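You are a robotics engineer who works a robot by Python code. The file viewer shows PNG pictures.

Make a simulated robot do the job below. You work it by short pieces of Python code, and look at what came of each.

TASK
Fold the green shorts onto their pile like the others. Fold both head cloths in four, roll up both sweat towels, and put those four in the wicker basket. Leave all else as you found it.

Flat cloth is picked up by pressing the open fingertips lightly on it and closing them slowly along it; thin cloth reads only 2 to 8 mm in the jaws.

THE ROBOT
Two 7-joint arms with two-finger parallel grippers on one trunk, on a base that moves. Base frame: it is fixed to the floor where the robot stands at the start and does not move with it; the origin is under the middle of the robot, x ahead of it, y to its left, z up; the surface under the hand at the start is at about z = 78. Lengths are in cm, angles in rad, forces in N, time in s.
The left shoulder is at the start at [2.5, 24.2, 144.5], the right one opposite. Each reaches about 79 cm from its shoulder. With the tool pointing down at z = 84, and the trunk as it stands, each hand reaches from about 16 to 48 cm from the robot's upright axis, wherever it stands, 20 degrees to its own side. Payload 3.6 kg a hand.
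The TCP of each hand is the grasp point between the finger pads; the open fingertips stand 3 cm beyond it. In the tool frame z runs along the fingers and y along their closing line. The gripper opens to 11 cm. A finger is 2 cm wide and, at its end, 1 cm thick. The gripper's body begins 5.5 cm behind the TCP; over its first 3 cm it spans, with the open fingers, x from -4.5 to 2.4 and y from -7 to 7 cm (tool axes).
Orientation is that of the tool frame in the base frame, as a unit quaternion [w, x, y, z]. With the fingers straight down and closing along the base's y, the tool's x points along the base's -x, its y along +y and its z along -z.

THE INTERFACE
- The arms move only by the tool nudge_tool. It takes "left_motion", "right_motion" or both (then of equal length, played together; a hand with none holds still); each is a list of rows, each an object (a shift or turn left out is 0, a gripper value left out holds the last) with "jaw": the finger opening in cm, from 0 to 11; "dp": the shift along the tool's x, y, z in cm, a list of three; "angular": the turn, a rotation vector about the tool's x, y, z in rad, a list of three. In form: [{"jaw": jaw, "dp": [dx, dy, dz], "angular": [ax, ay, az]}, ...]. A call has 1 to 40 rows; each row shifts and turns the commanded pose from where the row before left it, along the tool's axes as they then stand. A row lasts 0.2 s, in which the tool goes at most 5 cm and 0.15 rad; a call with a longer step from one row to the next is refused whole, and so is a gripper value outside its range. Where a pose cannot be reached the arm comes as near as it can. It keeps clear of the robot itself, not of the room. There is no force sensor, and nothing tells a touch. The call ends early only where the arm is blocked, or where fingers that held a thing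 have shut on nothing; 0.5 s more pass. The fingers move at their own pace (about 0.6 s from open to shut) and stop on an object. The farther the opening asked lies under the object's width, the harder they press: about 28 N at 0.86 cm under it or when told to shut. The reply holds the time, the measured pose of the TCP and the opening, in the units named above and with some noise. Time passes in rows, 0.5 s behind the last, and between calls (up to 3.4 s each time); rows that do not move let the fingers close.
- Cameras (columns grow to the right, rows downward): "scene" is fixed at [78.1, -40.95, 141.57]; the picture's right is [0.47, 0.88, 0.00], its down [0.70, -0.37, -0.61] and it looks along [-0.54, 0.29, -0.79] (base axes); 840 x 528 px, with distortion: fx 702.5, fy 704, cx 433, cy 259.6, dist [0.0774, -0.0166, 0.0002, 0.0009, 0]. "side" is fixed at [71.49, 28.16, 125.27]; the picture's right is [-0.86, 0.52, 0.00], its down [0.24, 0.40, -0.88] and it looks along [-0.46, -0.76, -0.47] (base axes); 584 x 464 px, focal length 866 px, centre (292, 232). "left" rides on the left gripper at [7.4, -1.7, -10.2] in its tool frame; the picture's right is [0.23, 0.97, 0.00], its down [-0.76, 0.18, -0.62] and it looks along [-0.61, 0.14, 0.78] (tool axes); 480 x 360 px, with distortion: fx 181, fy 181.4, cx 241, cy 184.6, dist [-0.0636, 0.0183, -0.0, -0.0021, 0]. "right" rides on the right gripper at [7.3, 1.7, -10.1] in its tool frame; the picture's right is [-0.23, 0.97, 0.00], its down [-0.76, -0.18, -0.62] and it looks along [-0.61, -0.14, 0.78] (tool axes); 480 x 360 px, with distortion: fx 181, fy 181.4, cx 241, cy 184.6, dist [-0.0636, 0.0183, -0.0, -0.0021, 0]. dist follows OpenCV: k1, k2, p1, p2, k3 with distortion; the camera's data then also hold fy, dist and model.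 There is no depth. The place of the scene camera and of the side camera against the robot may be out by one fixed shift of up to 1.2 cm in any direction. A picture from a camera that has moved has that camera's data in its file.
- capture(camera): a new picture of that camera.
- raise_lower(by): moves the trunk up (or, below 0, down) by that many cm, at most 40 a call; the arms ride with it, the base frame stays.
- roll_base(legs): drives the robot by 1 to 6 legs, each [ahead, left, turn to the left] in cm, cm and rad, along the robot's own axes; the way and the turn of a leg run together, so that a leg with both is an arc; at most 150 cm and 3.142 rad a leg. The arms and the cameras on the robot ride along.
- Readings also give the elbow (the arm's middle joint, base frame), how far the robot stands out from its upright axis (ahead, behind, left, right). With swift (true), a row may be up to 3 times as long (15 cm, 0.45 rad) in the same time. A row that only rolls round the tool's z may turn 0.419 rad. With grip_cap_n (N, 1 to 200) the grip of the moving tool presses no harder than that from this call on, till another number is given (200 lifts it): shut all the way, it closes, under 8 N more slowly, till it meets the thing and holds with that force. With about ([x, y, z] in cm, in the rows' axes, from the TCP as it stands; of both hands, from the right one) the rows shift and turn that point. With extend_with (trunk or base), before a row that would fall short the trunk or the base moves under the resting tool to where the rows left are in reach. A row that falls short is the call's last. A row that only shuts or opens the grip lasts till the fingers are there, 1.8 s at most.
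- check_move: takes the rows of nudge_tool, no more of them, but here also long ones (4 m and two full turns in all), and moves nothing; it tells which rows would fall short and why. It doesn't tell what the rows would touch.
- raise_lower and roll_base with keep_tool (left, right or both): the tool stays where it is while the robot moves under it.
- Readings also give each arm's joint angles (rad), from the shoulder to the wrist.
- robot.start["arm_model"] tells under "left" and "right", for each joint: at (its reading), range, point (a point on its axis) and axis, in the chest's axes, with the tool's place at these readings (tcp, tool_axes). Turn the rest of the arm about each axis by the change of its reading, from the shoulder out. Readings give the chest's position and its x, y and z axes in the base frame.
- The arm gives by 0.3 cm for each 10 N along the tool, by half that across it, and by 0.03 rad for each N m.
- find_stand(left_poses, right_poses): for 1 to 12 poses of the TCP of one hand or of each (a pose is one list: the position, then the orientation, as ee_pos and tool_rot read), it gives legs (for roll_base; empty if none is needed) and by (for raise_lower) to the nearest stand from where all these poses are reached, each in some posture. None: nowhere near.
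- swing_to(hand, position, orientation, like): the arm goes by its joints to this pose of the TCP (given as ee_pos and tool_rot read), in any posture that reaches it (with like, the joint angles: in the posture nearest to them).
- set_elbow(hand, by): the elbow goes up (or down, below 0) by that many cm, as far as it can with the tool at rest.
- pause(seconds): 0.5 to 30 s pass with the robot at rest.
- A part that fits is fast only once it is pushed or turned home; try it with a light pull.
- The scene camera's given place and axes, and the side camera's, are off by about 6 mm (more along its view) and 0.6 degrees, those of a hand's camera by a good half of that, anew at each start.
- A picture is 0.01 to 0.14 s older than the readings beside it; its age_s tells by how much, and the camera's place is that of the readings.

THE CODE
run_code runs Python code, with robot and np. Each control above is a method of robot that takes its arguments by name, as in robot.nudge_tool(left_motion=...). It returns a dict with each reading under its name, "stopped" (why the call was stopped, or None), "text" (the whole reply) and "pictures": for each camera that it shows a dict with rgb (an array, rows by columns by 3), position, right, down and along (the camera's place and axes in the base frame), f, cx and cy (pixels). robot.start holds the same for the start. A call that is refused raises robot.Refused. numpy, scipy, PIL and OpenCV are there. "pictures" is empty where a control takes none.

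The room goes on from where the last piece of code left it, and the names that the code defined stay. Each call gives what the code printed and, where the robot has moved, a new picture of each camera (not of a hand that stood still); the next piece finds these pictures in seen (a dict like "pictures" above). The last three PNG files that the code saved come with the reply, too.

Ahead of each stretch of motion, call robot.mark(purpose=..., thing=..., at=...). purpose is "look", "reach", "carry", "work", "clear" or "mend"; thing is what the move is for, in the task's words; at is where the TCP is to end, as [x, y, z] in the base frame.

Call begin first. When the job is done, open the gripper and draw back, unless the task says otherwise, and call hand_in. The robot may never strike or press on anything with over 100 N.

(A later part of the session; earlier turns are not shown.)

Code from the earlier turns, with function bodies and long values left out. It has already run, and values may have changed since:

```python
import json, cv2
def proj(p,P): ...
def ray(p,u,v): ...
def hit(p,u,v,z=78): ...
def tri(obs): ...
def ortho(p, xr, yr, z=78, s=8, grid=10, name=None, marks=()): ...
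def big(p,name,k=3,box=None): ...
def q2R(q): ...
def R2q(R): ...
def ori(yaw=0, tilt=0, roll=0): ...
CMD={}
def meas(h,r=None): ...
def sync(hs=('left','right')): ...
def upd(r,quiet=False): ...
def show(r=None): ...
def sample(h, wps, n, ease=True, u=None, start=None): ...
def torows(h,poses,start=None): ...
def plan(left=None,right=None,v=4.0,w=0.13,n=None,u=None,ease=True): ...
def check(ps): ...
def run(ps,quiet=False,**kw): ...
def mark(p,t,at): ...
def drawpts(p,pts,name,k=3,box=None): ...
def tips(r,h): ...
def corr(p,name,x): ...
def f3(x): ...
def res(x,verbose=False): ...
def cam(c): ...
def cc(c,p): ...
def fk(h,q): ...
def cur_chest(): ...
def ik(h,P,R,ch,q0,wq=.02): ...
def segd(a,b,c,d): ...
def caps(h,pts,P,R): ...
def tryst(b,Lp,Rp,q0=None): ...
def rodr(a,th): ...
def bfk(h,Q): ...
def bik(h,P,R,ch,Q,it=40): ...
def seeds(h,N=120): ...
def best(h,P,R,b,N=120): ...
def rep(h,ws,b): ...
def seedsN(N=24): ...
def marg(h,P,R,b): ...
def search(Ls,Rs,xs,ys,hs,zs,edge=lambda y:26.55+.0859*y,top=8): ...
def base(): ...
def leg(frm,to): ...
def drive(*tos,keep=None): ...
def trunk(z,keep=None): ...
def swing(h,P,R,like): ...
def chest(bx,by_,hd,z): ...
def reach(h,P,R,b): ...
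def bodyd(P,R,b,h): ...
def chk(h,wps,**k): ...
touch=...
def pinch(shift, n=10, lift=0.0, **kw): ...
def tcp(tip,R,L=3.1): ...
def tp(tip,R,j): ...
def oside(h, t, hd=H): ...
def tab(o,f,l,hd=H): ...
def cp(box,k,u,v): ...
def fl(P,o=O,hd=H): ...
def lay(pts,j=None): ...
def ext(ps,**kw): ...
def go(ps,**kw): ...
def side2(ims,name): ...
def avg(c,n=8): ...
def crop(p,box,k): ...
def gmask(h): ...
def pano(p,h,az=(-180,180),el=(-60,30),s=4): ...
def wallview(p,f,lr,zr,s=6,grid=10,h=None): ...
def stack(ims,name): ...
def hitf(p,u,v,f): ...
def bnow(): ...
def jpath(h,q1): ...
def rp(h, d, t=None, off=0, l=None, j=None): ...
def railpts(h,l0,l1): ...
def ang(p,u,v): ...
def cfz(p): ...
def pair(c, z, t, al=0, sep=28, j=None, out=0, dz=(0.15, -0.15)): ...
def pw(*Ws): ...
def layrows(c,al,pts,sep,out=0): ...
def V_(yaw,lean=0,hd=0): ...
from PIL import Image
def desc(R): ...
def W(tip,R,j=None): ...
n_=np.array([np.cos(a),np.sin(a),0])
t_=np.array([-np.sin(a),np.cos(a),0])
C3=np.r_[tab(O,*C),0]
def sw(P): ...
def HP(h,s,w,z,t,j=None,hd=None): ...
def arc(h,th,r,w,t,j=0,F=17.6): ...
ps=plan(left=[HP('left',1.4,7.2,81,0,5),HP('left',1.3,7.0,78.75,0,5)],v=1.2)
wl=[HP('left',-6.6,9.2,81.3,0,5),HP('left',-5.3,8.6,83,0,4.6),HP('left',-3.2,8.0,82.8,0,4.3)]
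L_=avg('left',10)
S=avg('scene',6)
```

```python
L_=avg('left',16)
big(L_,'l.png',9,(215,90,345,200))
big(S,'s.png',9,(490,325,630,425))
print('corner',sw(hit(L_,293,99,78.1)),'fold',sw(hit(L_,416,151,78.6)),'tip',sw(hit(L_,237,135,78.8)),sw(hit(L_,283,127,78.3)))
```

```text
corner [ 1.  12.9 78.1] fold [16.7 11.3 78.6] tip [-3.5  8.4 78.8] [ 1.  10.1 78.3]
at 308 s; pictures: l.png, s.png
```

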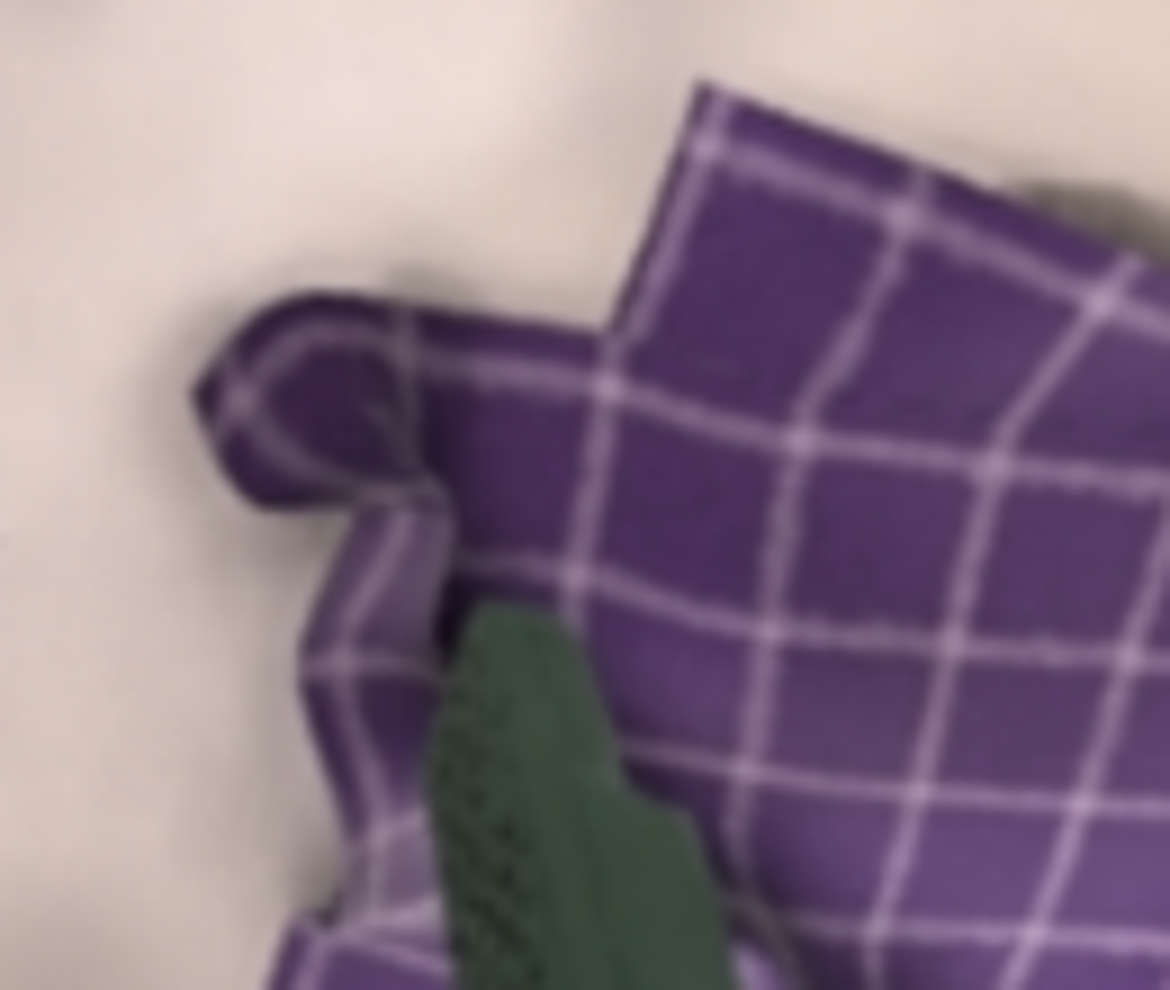

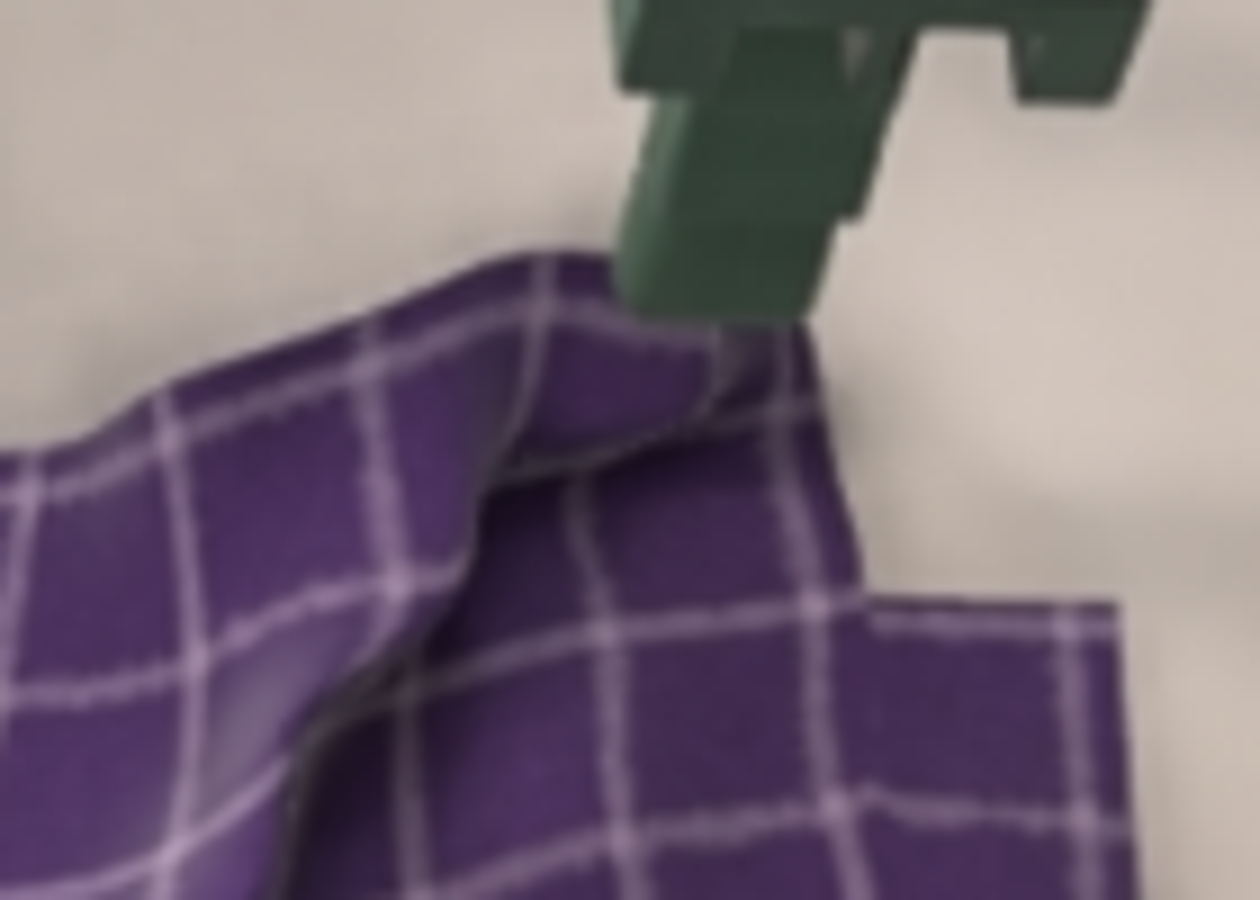

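```python
S=avg('scene',8); D=avg('side',8)
def orthosw(p,sr,wr,z=78.4,k=20,name=None):
    ss=np.arange(sr[1],sr[0],-1/k); ww=np.arange(wr[1],wr[0],-1/k)
    Wg,Sg=np.meshgrid(ww,ss); P=C3+Sg[...,None]*n_+Wg[...,None]*t_+[0,0,z]
    uv=np.array(proj(p,P.reshape(-1,3))); uv=uv.reshape(*Sg.shape,2) if uv.shape[-1]==2 else uv.T.reshape(*Sg.shape,2)
    im=cv2.remap(np.asarray(p['rgb']).astype(np.uint8),uv[...,0].astype(np.float32),uv[...,1].astype(np.float32),cv2.INTER_CUBIC)
    im=np.ascontiguousarray(im)
    for s in range(int(np.ceil(sr[0]/5))*5,int(sr[1])+1,5):
        y=int((sr[1]-s)*k); cv2.line(im,(0,y),(im.shape[1],y),(0,255,255),1); cv2.putText(im,'s%d'%s,(2,y-2),0,.45,(255,0,0),1)
    for w in range(int(np.ceil(wr[0]/5))*5,int(wr[1])+1,5):
        x=int((wr[1]-w)*k); cv2.line(im,(x,0),(x,im.shape[0]),(0,255,255),1); cv2.putText(im,'w%d'%w,(x+2,12),0,.45,(255,0,0),1)
    if name: Image.fromarray(im).save(name)
    return im
import cv2
a=orthosw(S,(-6,21),(-27,16),k=24); b=orthosw(D,(-6,21),(-27,16),k=24)
Image.fromarray(np.vstack([a,b])).save('o.png')
```

```text
at 308 s; pictures: o.png
```

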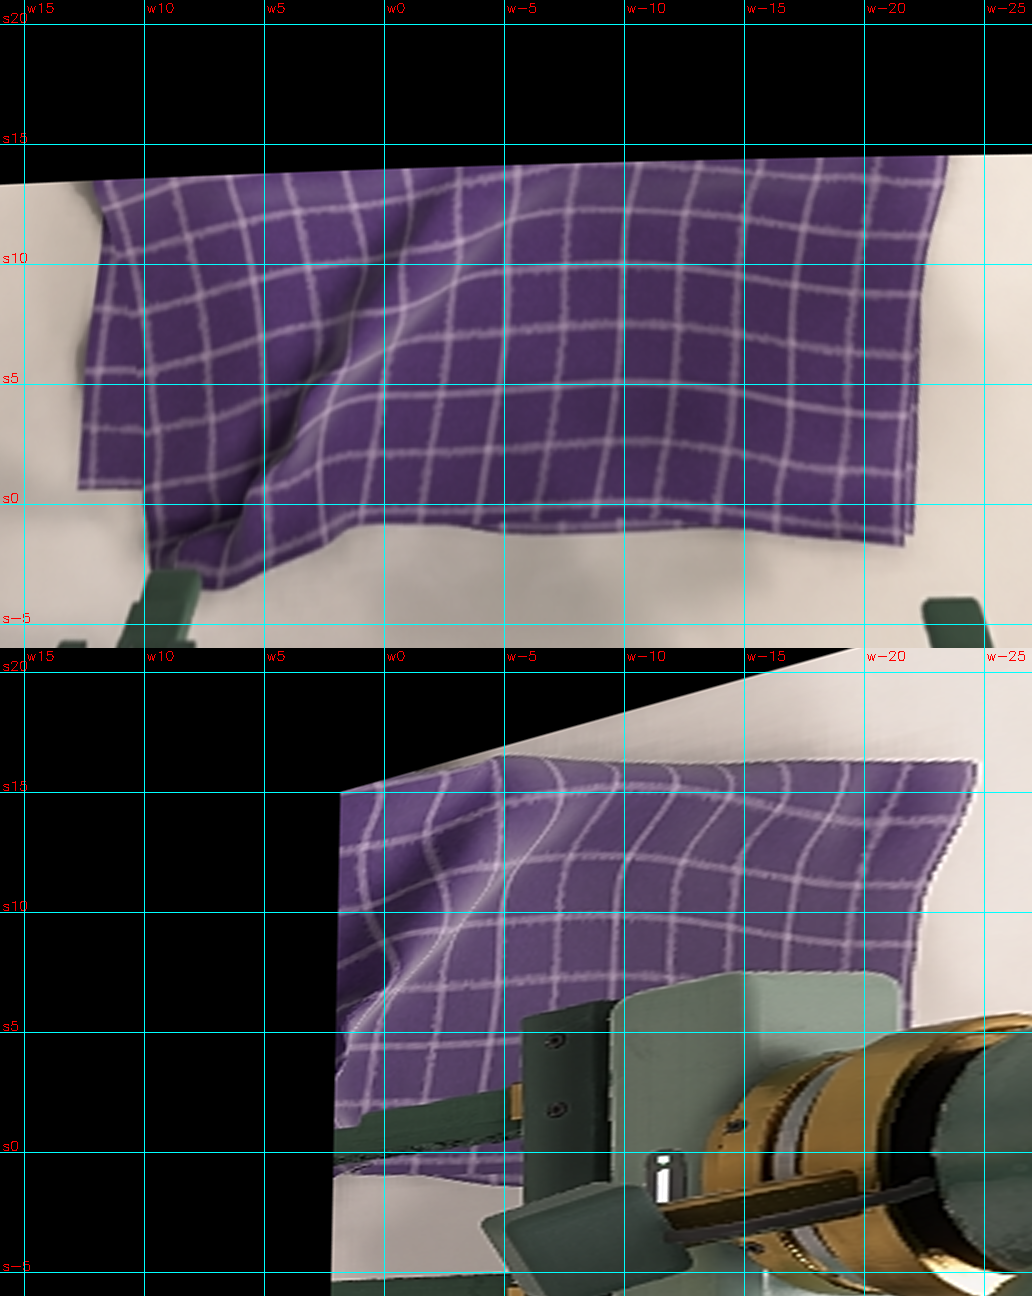

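```python
pm=C3+7.7*n_-5.15*t_; C2=tuple(fl(pm[:2])); AL2=-59.6; SEP2=11.6; print(pm,C2)
G=pair(C2,78.9,0,AL2,SEP2,9,10); G0=pair(C2,82.5,0,AL2,SEP2,9,10)
for h in G:
    o=best(h,G[h][0],G[h][1],bnow()); print(h,np.round(G[h][0],1),desc(G[h][1]),round(o[-1][0],2),np.round(o[-1][1],2))
mid=pair(C2,86,4,-22,21,7,10)
print({h:np.round(mid[h][0],1) for h in mid})
ps=plan(**pw(mid,G0),v=2.5)
for i in range(0,len(ps['left']),2):
    a,b=ps['left'][i],ps['right'][i]; print(np.round(a[0],1),np.round(b[0],1),round(np.linalg.norm(a[0]-b[0]),1))
check(ps)
```

```text
[ 54.77 -30.44   0.  ] (np.float64(25.3), np.float64(44.08))
left [ 49.6 -26.8  82.1] x[-0.8   0.57 -0.17] y[0.58 0.82 0.  ] z[ 0.14 -0.1  -0.98] 0.51 [ 1.    0.11 -1.54  1.5   1.25 -1.65  1.39]
right [ 59.9 -34.1  81.8] x[ 0.8  -0.57 -0.17] y[-0.58 -0.82  0.  ] z[-0.14  0.1  -0.98] 0.7 [ 1.21  0.3  -1.57  1.05  1.86 -1.52 -1.41]
{'left': array([ 51.3, -20. ,  89.2]), 'right': array([ 57.8, -41.1,  88.9])}
[ 51.9 -13.7  86.2] [ 38.1 -38.9  88.2] 28.7
[ 51.9 -14.5  87.1] [ 42.1 -39.6  88.5] 27.0
[ 51.8 -15.5  88. ] [ 46.8 -40.3  88.7] 25.3
[ 51.7 -16.7  88.6] [ 50.9 -40.8  88.8] 24.1
[ 51.6 -17.9  89. ] [ 54.2 -41.   88.9] 23.2
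[ 51.4 -19.2  89.2] [ 56.6 -41.   88.9] 22.5
[ 51.2 -20.5  89.2] [ 57.9 -41.   88.9] 21.6
[ 50.9 -22.   88.7] [ 58.8 -40.3  88.5] 19.9
[ 50.5 -23.6  88. ] [ 59.4 -38.6  87.7] 17.5
[ 50.1 -25.3  86.9] [ 59.8 -36.3  86.5] 14.8
[ 49.7 -26.6  85.8] [ 59.9 -34.4  85.5] 12.9
every row is in reach
at 308 s; pictures: scene, side
```

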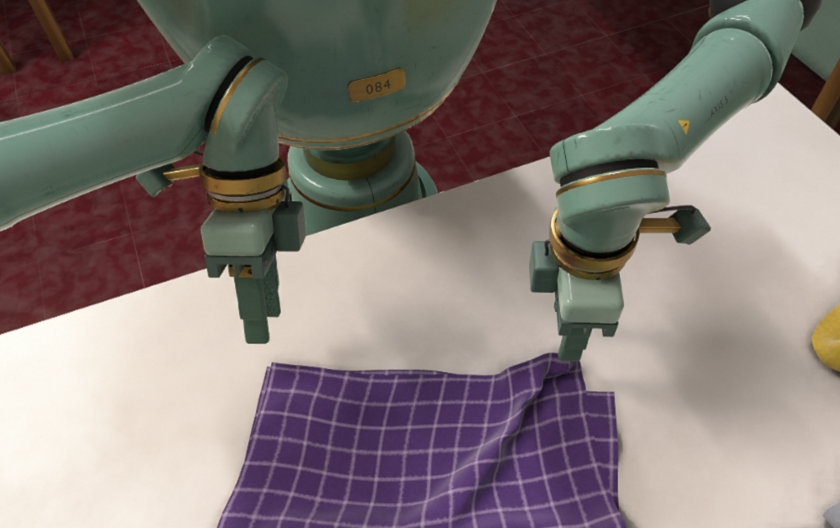

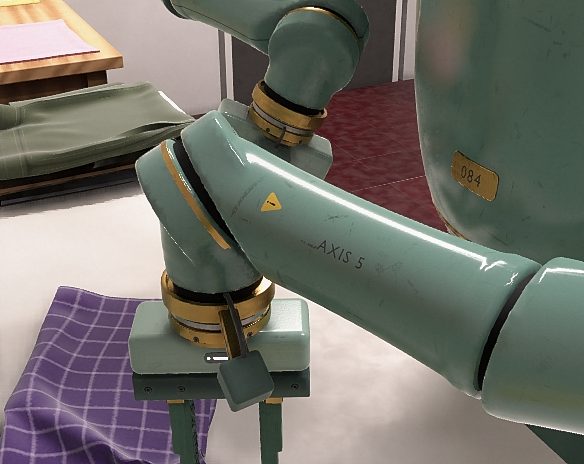

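```python
mark('reach','purple head cloth',G['right'][0])
G1=pair(C2,78.45,0,AL2,SEP2,9,10)
ps=plan(**pw(mid,G0,G1),v=2.5)
go(ps)
touch(['left','right'],.2,.15,.8)
L_=avg('left',4); R_=avg('right',4)
side2([crop(L_,(90,60,390,240),3),crop(R_,(90,60,390,240),3)],'h.png')
```

```text
every row is in reach
t 313.1 stopped None base [10.25, -18.78, -0.084] chest [13.75, -19.22, 124.95] trunk [-36.3, 40.0] out [61.0, 30.0, 31.0, 37.0]
  left [ 49.7  -26.81  81.64] err [ 0.1  -0.03 -0.01] 0.005 jaw 9.04 q [0.745, 0.065, -1.229, 1.478, 1.101, -1.831, 1.241] el [37.21, 2.39, 100.41]
  right [ 59.98 -34.15  81.25] err [ 0.03 -0.05 -0.1 ] 0.005 jaw 8.94 q [1.21, 0.274, -1.604, 1.007, 1.878, -1.491, -1.442] el [40.69, -51.41, 111.0]
left cmd 81.45 meas [ 49.72 -26.82  81.62] give 0.17 ; right cmd 81.15 meas [ 60.01 -34.12  81.1 ] give -0.05 ; 
right cmd 80.95 meas [ 60.02 -34.12  81.01] give 0.06 ; 
right cmd 80.75 meas [ 60.01 -34.13  81.  ] give 0.25 ;
at 315 s; pictures: scene, right, left, side, h.png
```

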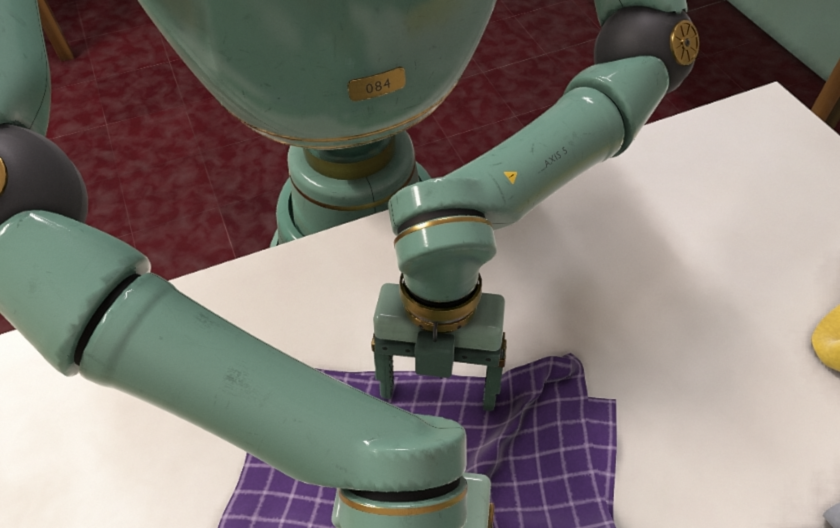

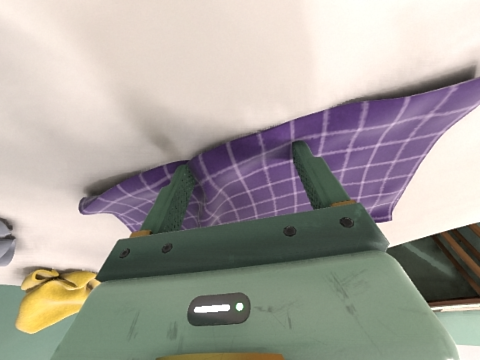

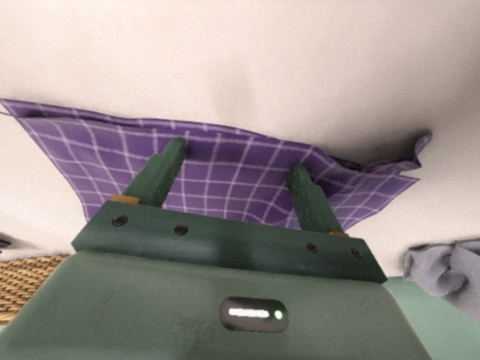

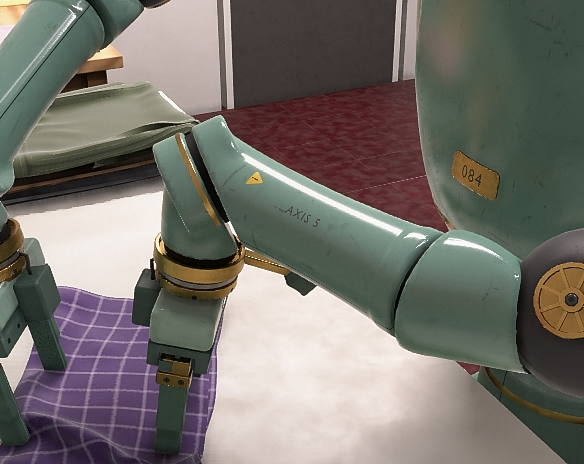

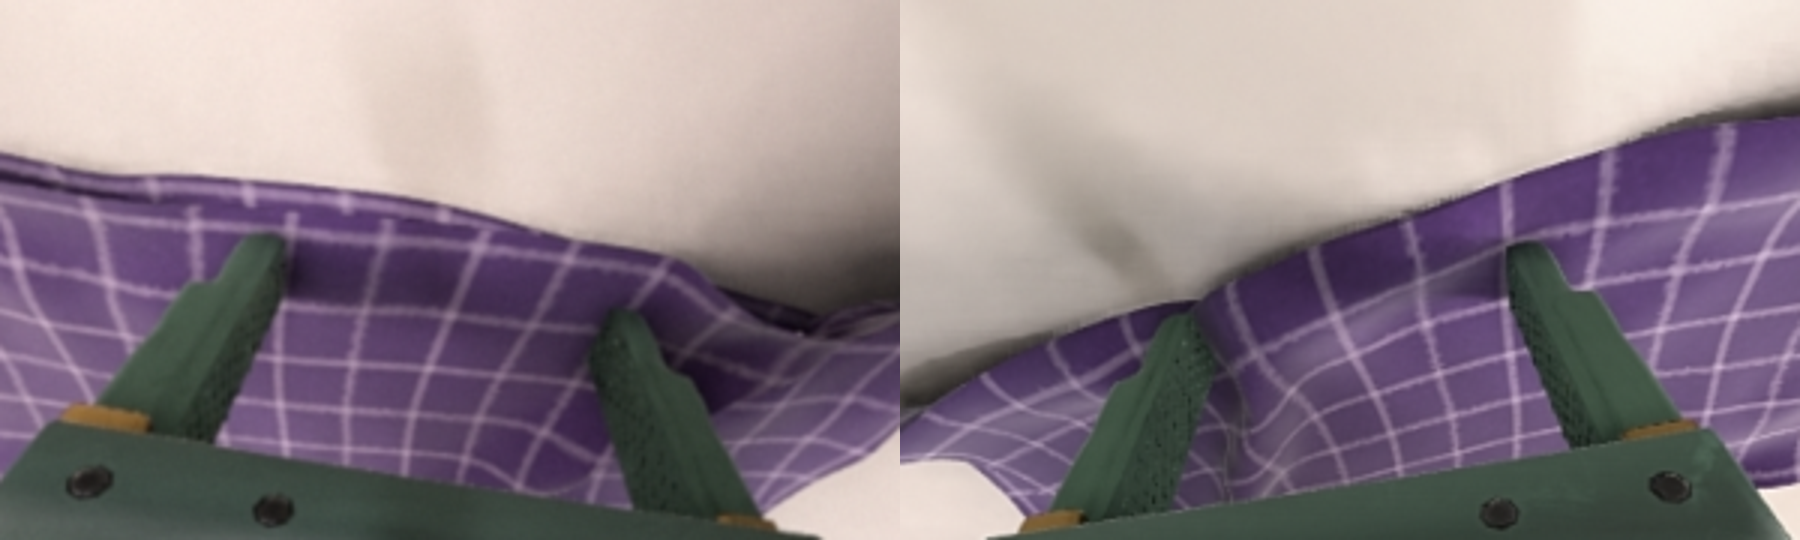

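```python
ps={}
for h in('left','right'):
    p,R=CMD[h]; p=p-[0,0,.17 if h=='left' else .05]
    ps[h]=[(p,R,9.0)]+[(p,R,j) for j in np.arange(8.4,2.9,-.6)]
run(ps)
L_=avg('left',4); R_=avg('right',4)
side2([crop(L_,(90,60,390,240),3),crop(R_,(90,60,390,240),3)],'h.png')
```

```text
t 318.0 stopped None base [10.24, -18.78, -0.084] chest [13.6, -19.22, 124.99] trunk [-36.3, 40.0] out [61.0, 30.0, 31.0, 36.0]
  left [ 49.67 -26.84  81.61] err [ 0.07 -0.06  0.33] 0.008 jaw 2.96 q [0.744, 0.066, -1.227, 1.478, 1.094, -1.82, 1.234] el [37.21, 2.39, 100.41]
  right [ 59.97 -34.15  80.99] err [ 0.02 -0.05  0.29] 0.007 jaw 3.0 q [1.203, 0.269, -1.602, 0.997, 1.866, -1.484, -1.442] el [40.69, -51.21, 110.92]
at 318 s; pictures: scene, right, left, side, h.png
```

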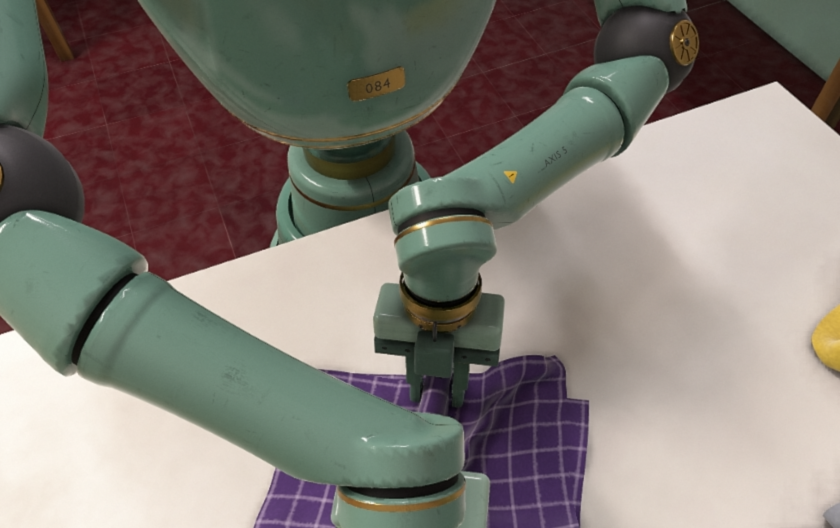

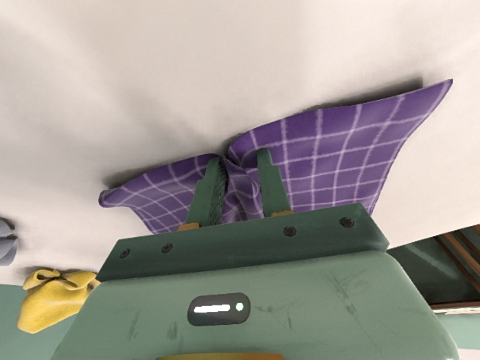

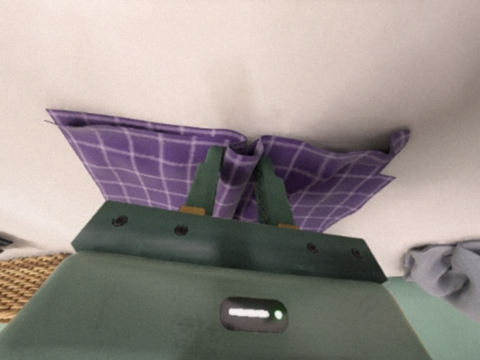

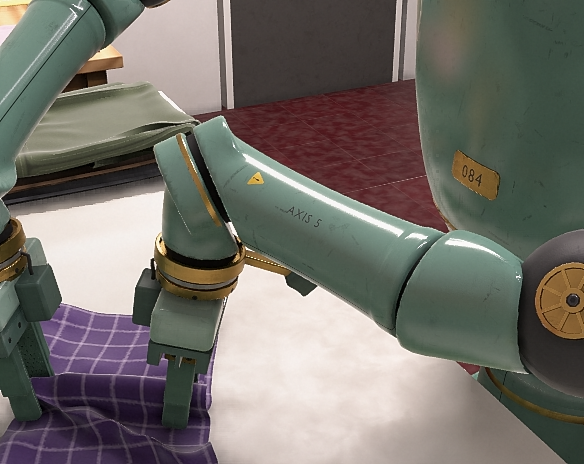

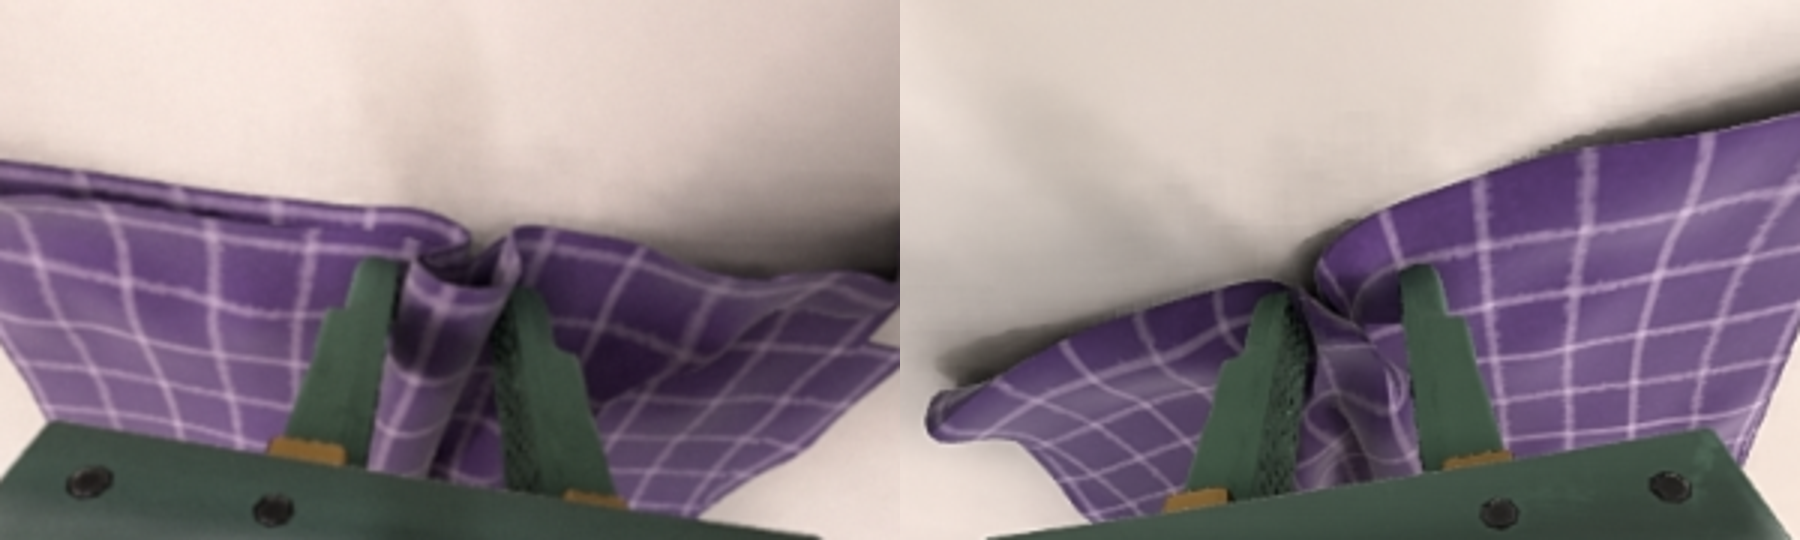

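```python
ps={h:[(CMD[h][0],CMD[h][1],j) for j in (2.4,1.8,1.2,.6,0,0,0,0)] for h in('left','right')}
r=run(ps,grip_cap_n=10)
mark('work','purple head cloth',pair(C2,82.5,0,AL2,SEP2,0,10)['right'][0])
r=go(plan(**pw(pair(C2,82.5,0,AL2,SEP2,0,10)),v=1.2))
L_=avg('left',4); R_=avg('right',4)
side2([crop(L_,(90,60,390,240),3),crop(R_,(90,60,390,240),3)],'h.png')
```

```text
t 321.3 stopped None base [10.25, -18.78, -0.084] chest [13.61, -19.21, 124.99] trunk [-36.3, 40.0] out [61.0, 30.0, 31.0, 36.0]
  left [ 49.63 -26.86  81.6 ] err [ 0.03 -0.08  0.32] 0.006 jaw 1.55 q [0.744, 0.063, -1.229, 1.475, 1.093, -1.826, 1.239] el [37.21, 2.29, 100.4]
  right [ 60.02 -34.    81.  ] err [0.07 0.1  0.3 ] 0.009 jaw 1.43 q [1.201, 0.269, -1.599, 0.998, 1.861, -1.482, -1.445] el [40.7, -51.2, 110.79]
every row is in reach
t 322.9 stopped None base [10.25, -18.78, -0.084] chest [13.77, -19.27, 124.93] trunk [-36.3, 40.0] out [61.0, 30.0, 31.0, 38.0]
  left [ 49.69 -26.84  85.71] err [ 0.09 -0.06  0.01] 0.005 jaw 1.44 q [0.778, 0.07, -1.19, 1.585, 1.21, -1.993, 1.344] el [38.11, 2.51, 101.12]
  right [ 59.98 -34.14  85.31] err [ 0.03 -0.04 -0.09] 0.003 jaw 1.04 q [1.271, 0.333, -1.588, 1.143, 1.922, -1.573, -1.333] el [41.1, -53.2, 113.01]
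at 324 s; pictures: scene, right, left, side, h.png
```

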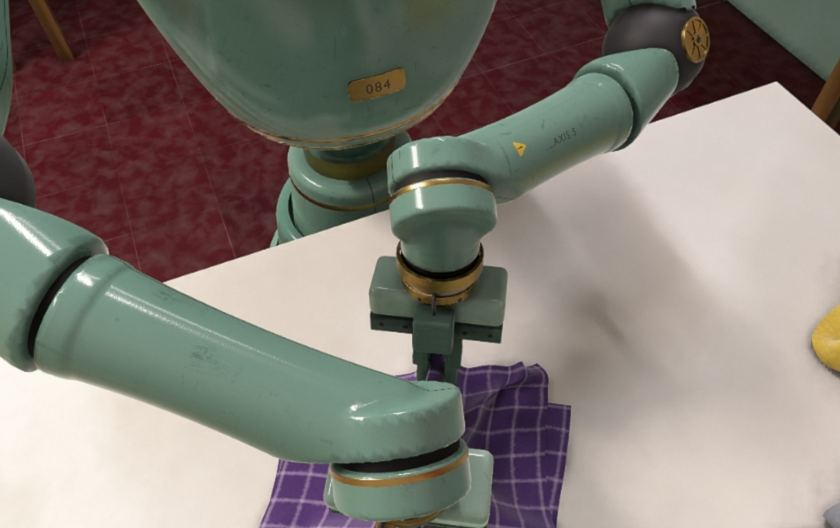

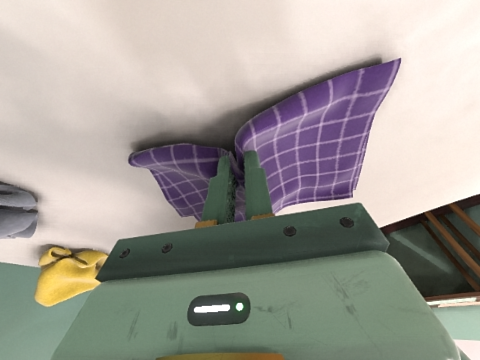

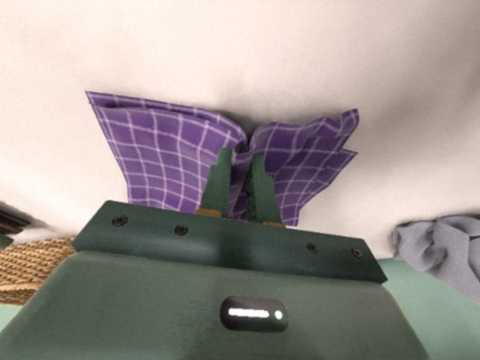

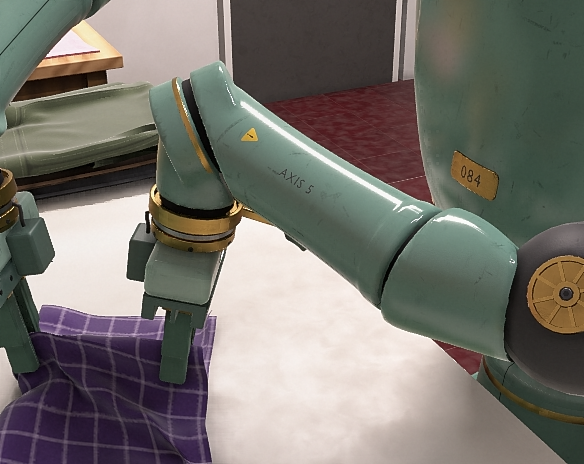

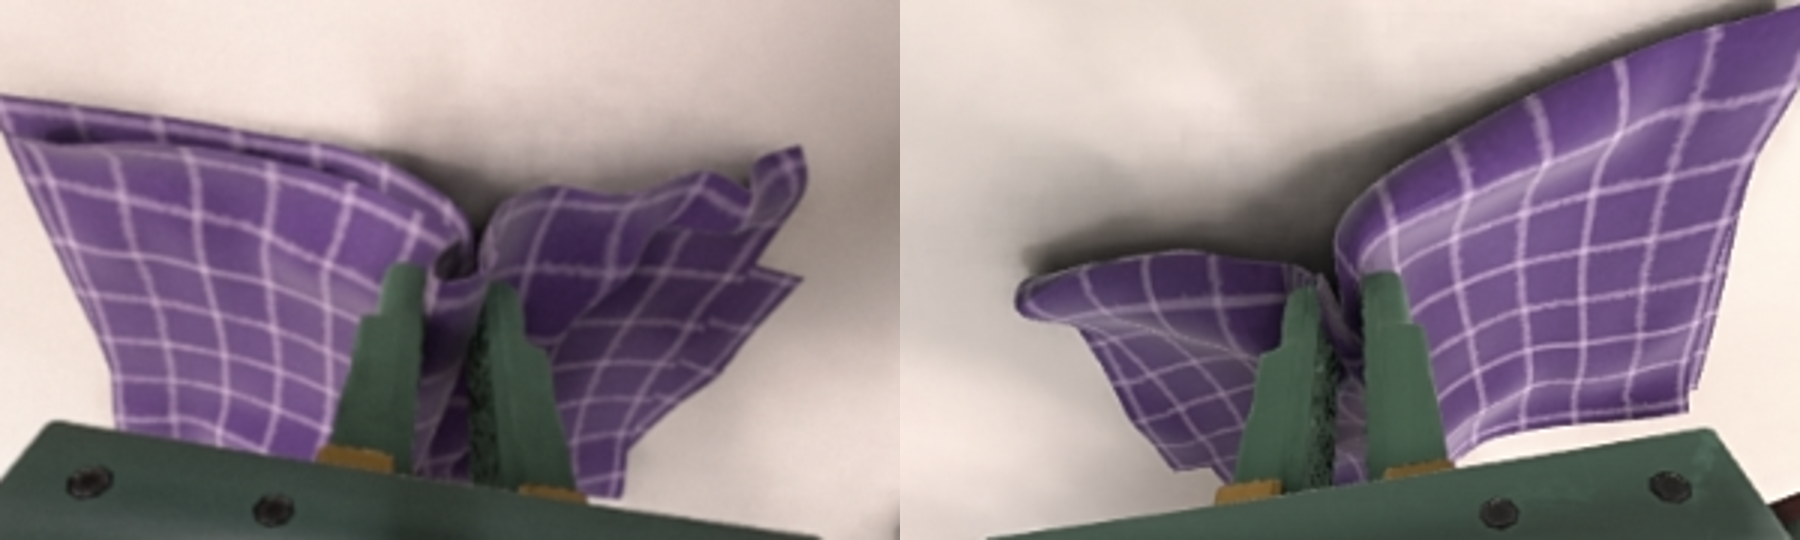

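```python
mark('work','purple head cloth',pair(C2,93.5,0,AL2,SEP2,0,10)['right'][0])
r=go(plan(**pw(pair(C2,87.5,0,AL2,SEP2,0,10)),v=1.3))
jl=[k for k in r if 'open' in k.lower() or 'jaw' in k.lower()]; print(jl,[r[k] for k in jl])
if min(float(r[k]) for k in jl)>.5:
    r=go(plan(**pw(pair(C2,93.5,0,AL2,SEP2,0,10)),v=1.5))
L_=avg('left',4); R_=avg('right',4)
side2([crop(L_,(140,60,340,240),4),crop(R_,(140,60,340,240),4)],'h.png')
```

```text
every row is in reach
t 325.5 stopped None base [10.25, -18.78, -0.084] chest [13.77, -19.26, 124.93] trunk [-36.3, 40.0] out [60.0, 30.0, 31.0, 40.0]
  left [ 49.67 -26.79  90.67] err [ 0.07 -0.01 -0.03] 0.005 jaw 1.44 q [0.843, 0.07, -1.157, 1.686, 1.384, -2.182, 1.494] el [39.6, 2.39, 102.61]
  right [ 59.91 -34.14  90.26] err [-0.04 -0.04 -0.14] 0.005 jaw 0.29 q [1.356, 0.384, -1.58, 1.269, 2.004, -1.665, -1.229] el [41.4, -54.8, 115.62]
[] []
Traceback (most recent call last):
  File "code128", line 5, in <module>
    if min(float(r[k]) for k in jl)>.5:
       ~~~^^^^^^^^^^^^^^^^^^^^^^^^^
ValueError: min() iterable argument is empty
at 326 s; pictures: scene, right, left, side
```

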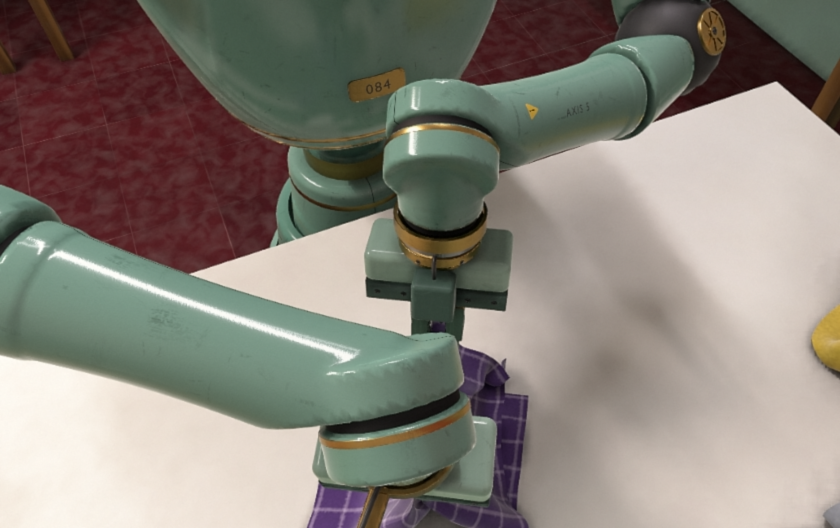

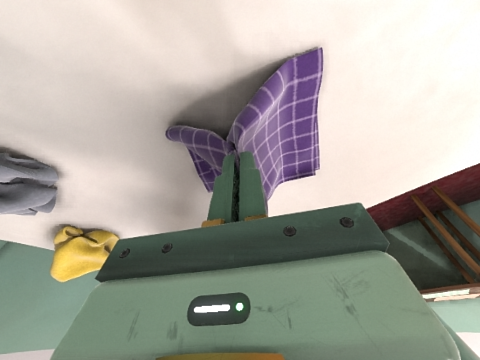

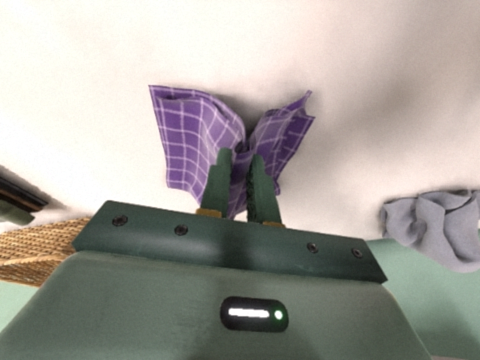

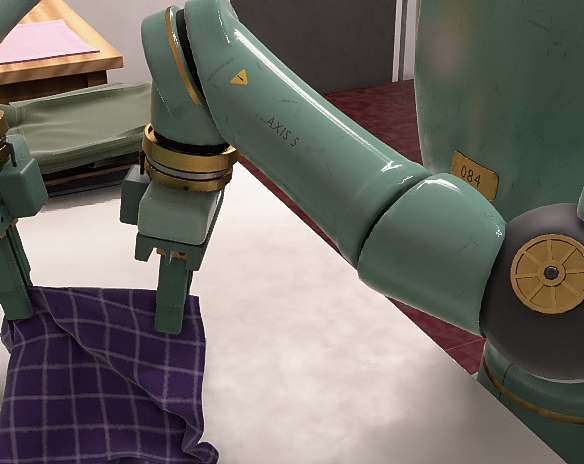

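```python
print([k for k in r if k not in('pictures','text')])
L_=avg('left',8); R_=avg('right',8); D=avg('side',4)
side2([crop(L_,(140,70,330,230),5),crop(R_,(150,40,340,200),5)],'h.png'); big(D,'d.png',4,(0,260,260,464))
```

```text
['stopped', 'time', 'left_ee_pos', 'left_tool_rot', 'left_gripper_width', 'left_joint angles', 'left_elbow', 'right_ee_pos', 'right_tool_rot', 'right_gripper_width', 'right_joint angles', 'right_elbow', "left joints allow a turn about the tool's z of", "right joints allow a turn about the tool's z of", 'trunk travel left (down, up)', 'robot x, y, heading', 'stands out', 'chest position', 'chest axes']
at 332 s; pictures: h.png, d.png
```

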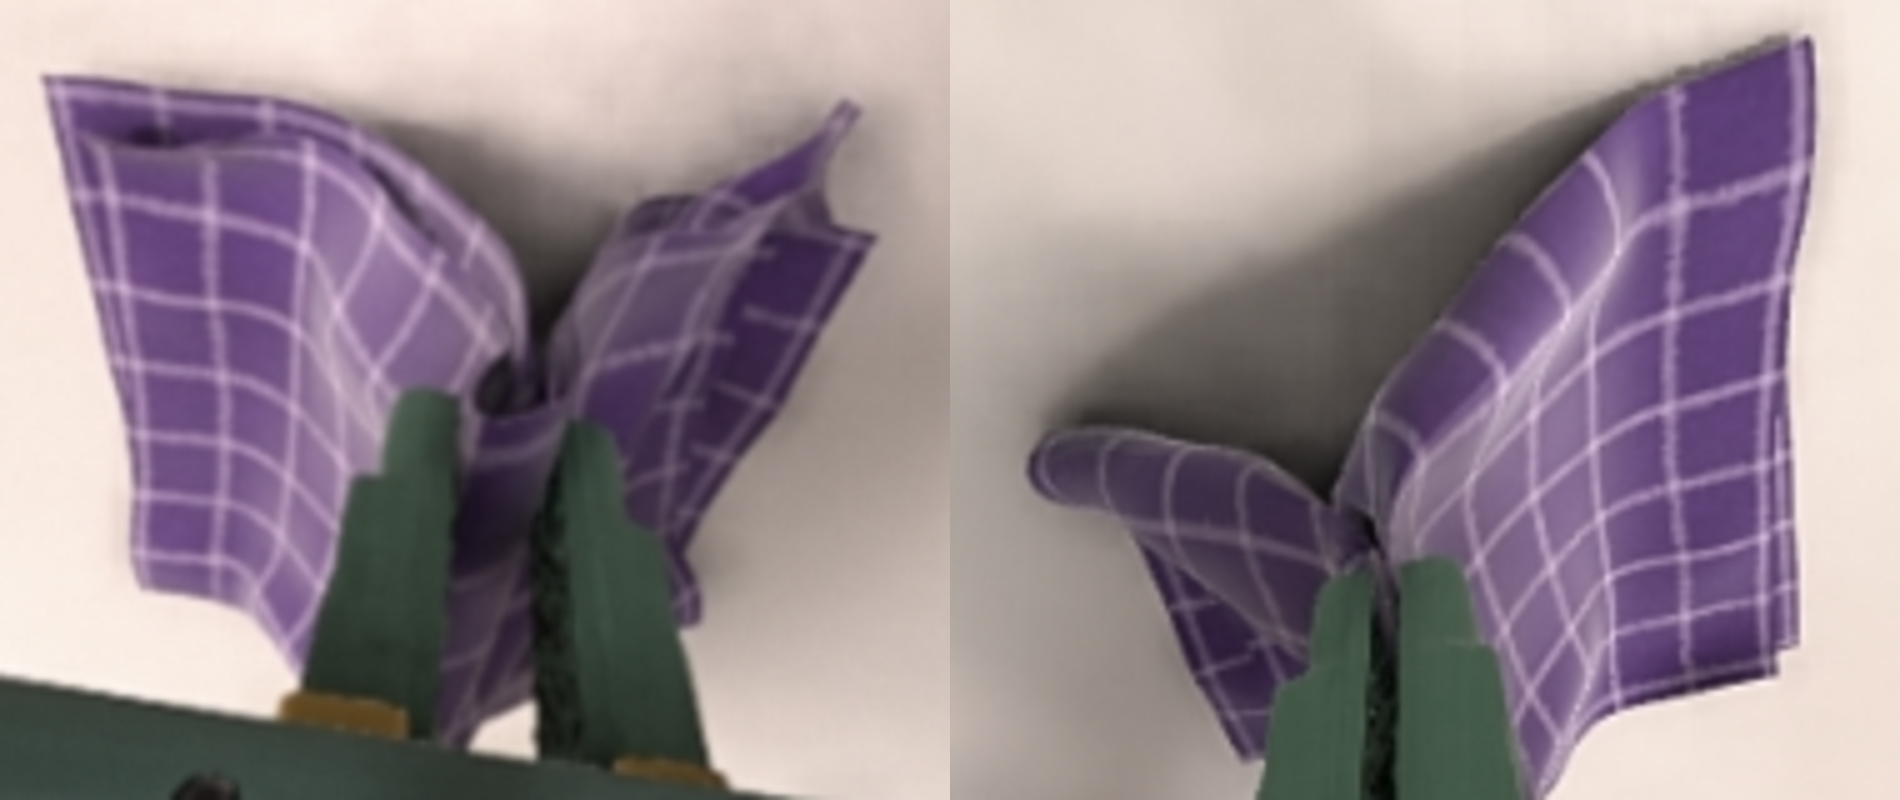

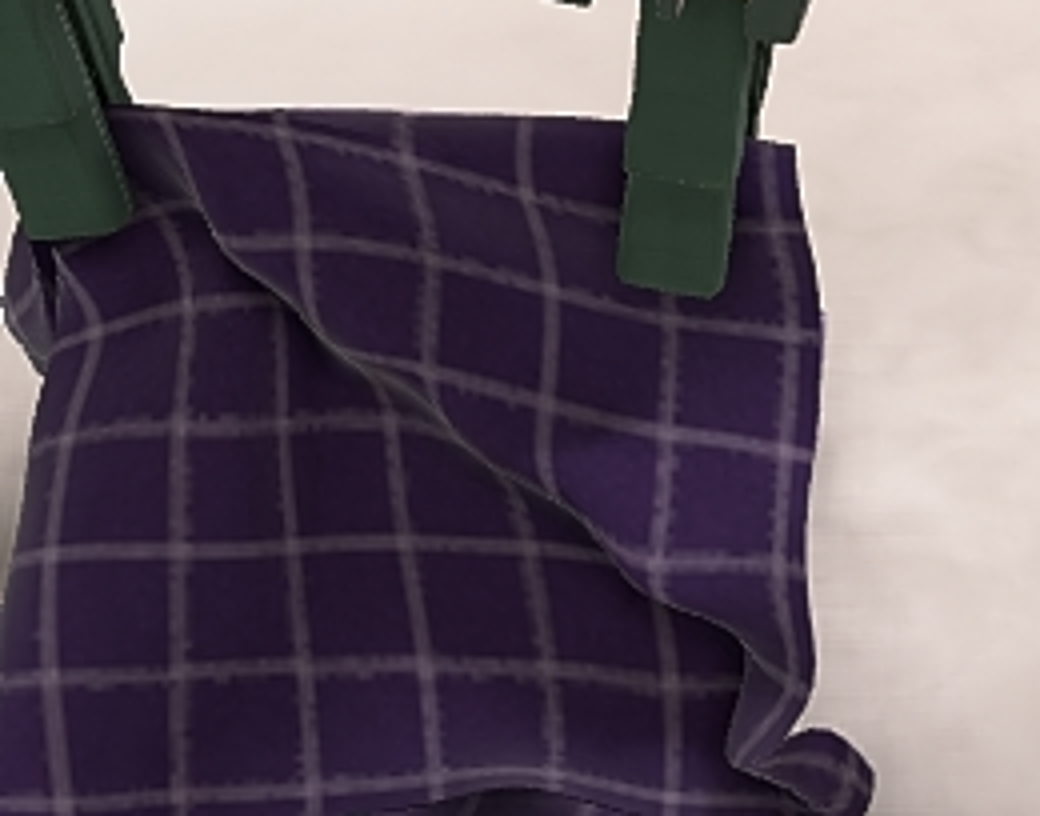

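```python
r=go(plan(**pw(pair(C2,94,0,AL2,SEP2,0,10)),v=1.5))
L_=avg('left',6); R_=avg('right',6); D=avg('side',4)
side2([crop(L_,(150,60,320,220),5),crop(R_,(150,60,320,220),5)],'h.png'); big(D,'d.png',3,(0,170,280,464))
```

```text
every row is in reach
t 334.4 stopped None base [10.25, -18.78, -0.084] chest [13.78, -19.26, 124.91] trunk [-36.3, 40.0] out [60.0, 30.0, 31.0, 41.0]
  left [ 49.78 -26.79  97.08] err [ 0.18 -0.01 -0.12] 0.005 jaw 1.44 q [0.981, 0.063, -1.141, 1.768, 1.663, -2.381, 1.716] el [42.49, 1.99, 105.88]
  right [ 59.92 -34.1   96.78] err [-0.03  0.   -0.12] 0.005 jaw 0.29 q [1.492, 0.422, -1.592, 1.367, 2.147, -1.761, -1.129] el [41.99, -56.0, 119.5]
at 335 s; pictures: scene, right, left, side, h.png, d.png
```

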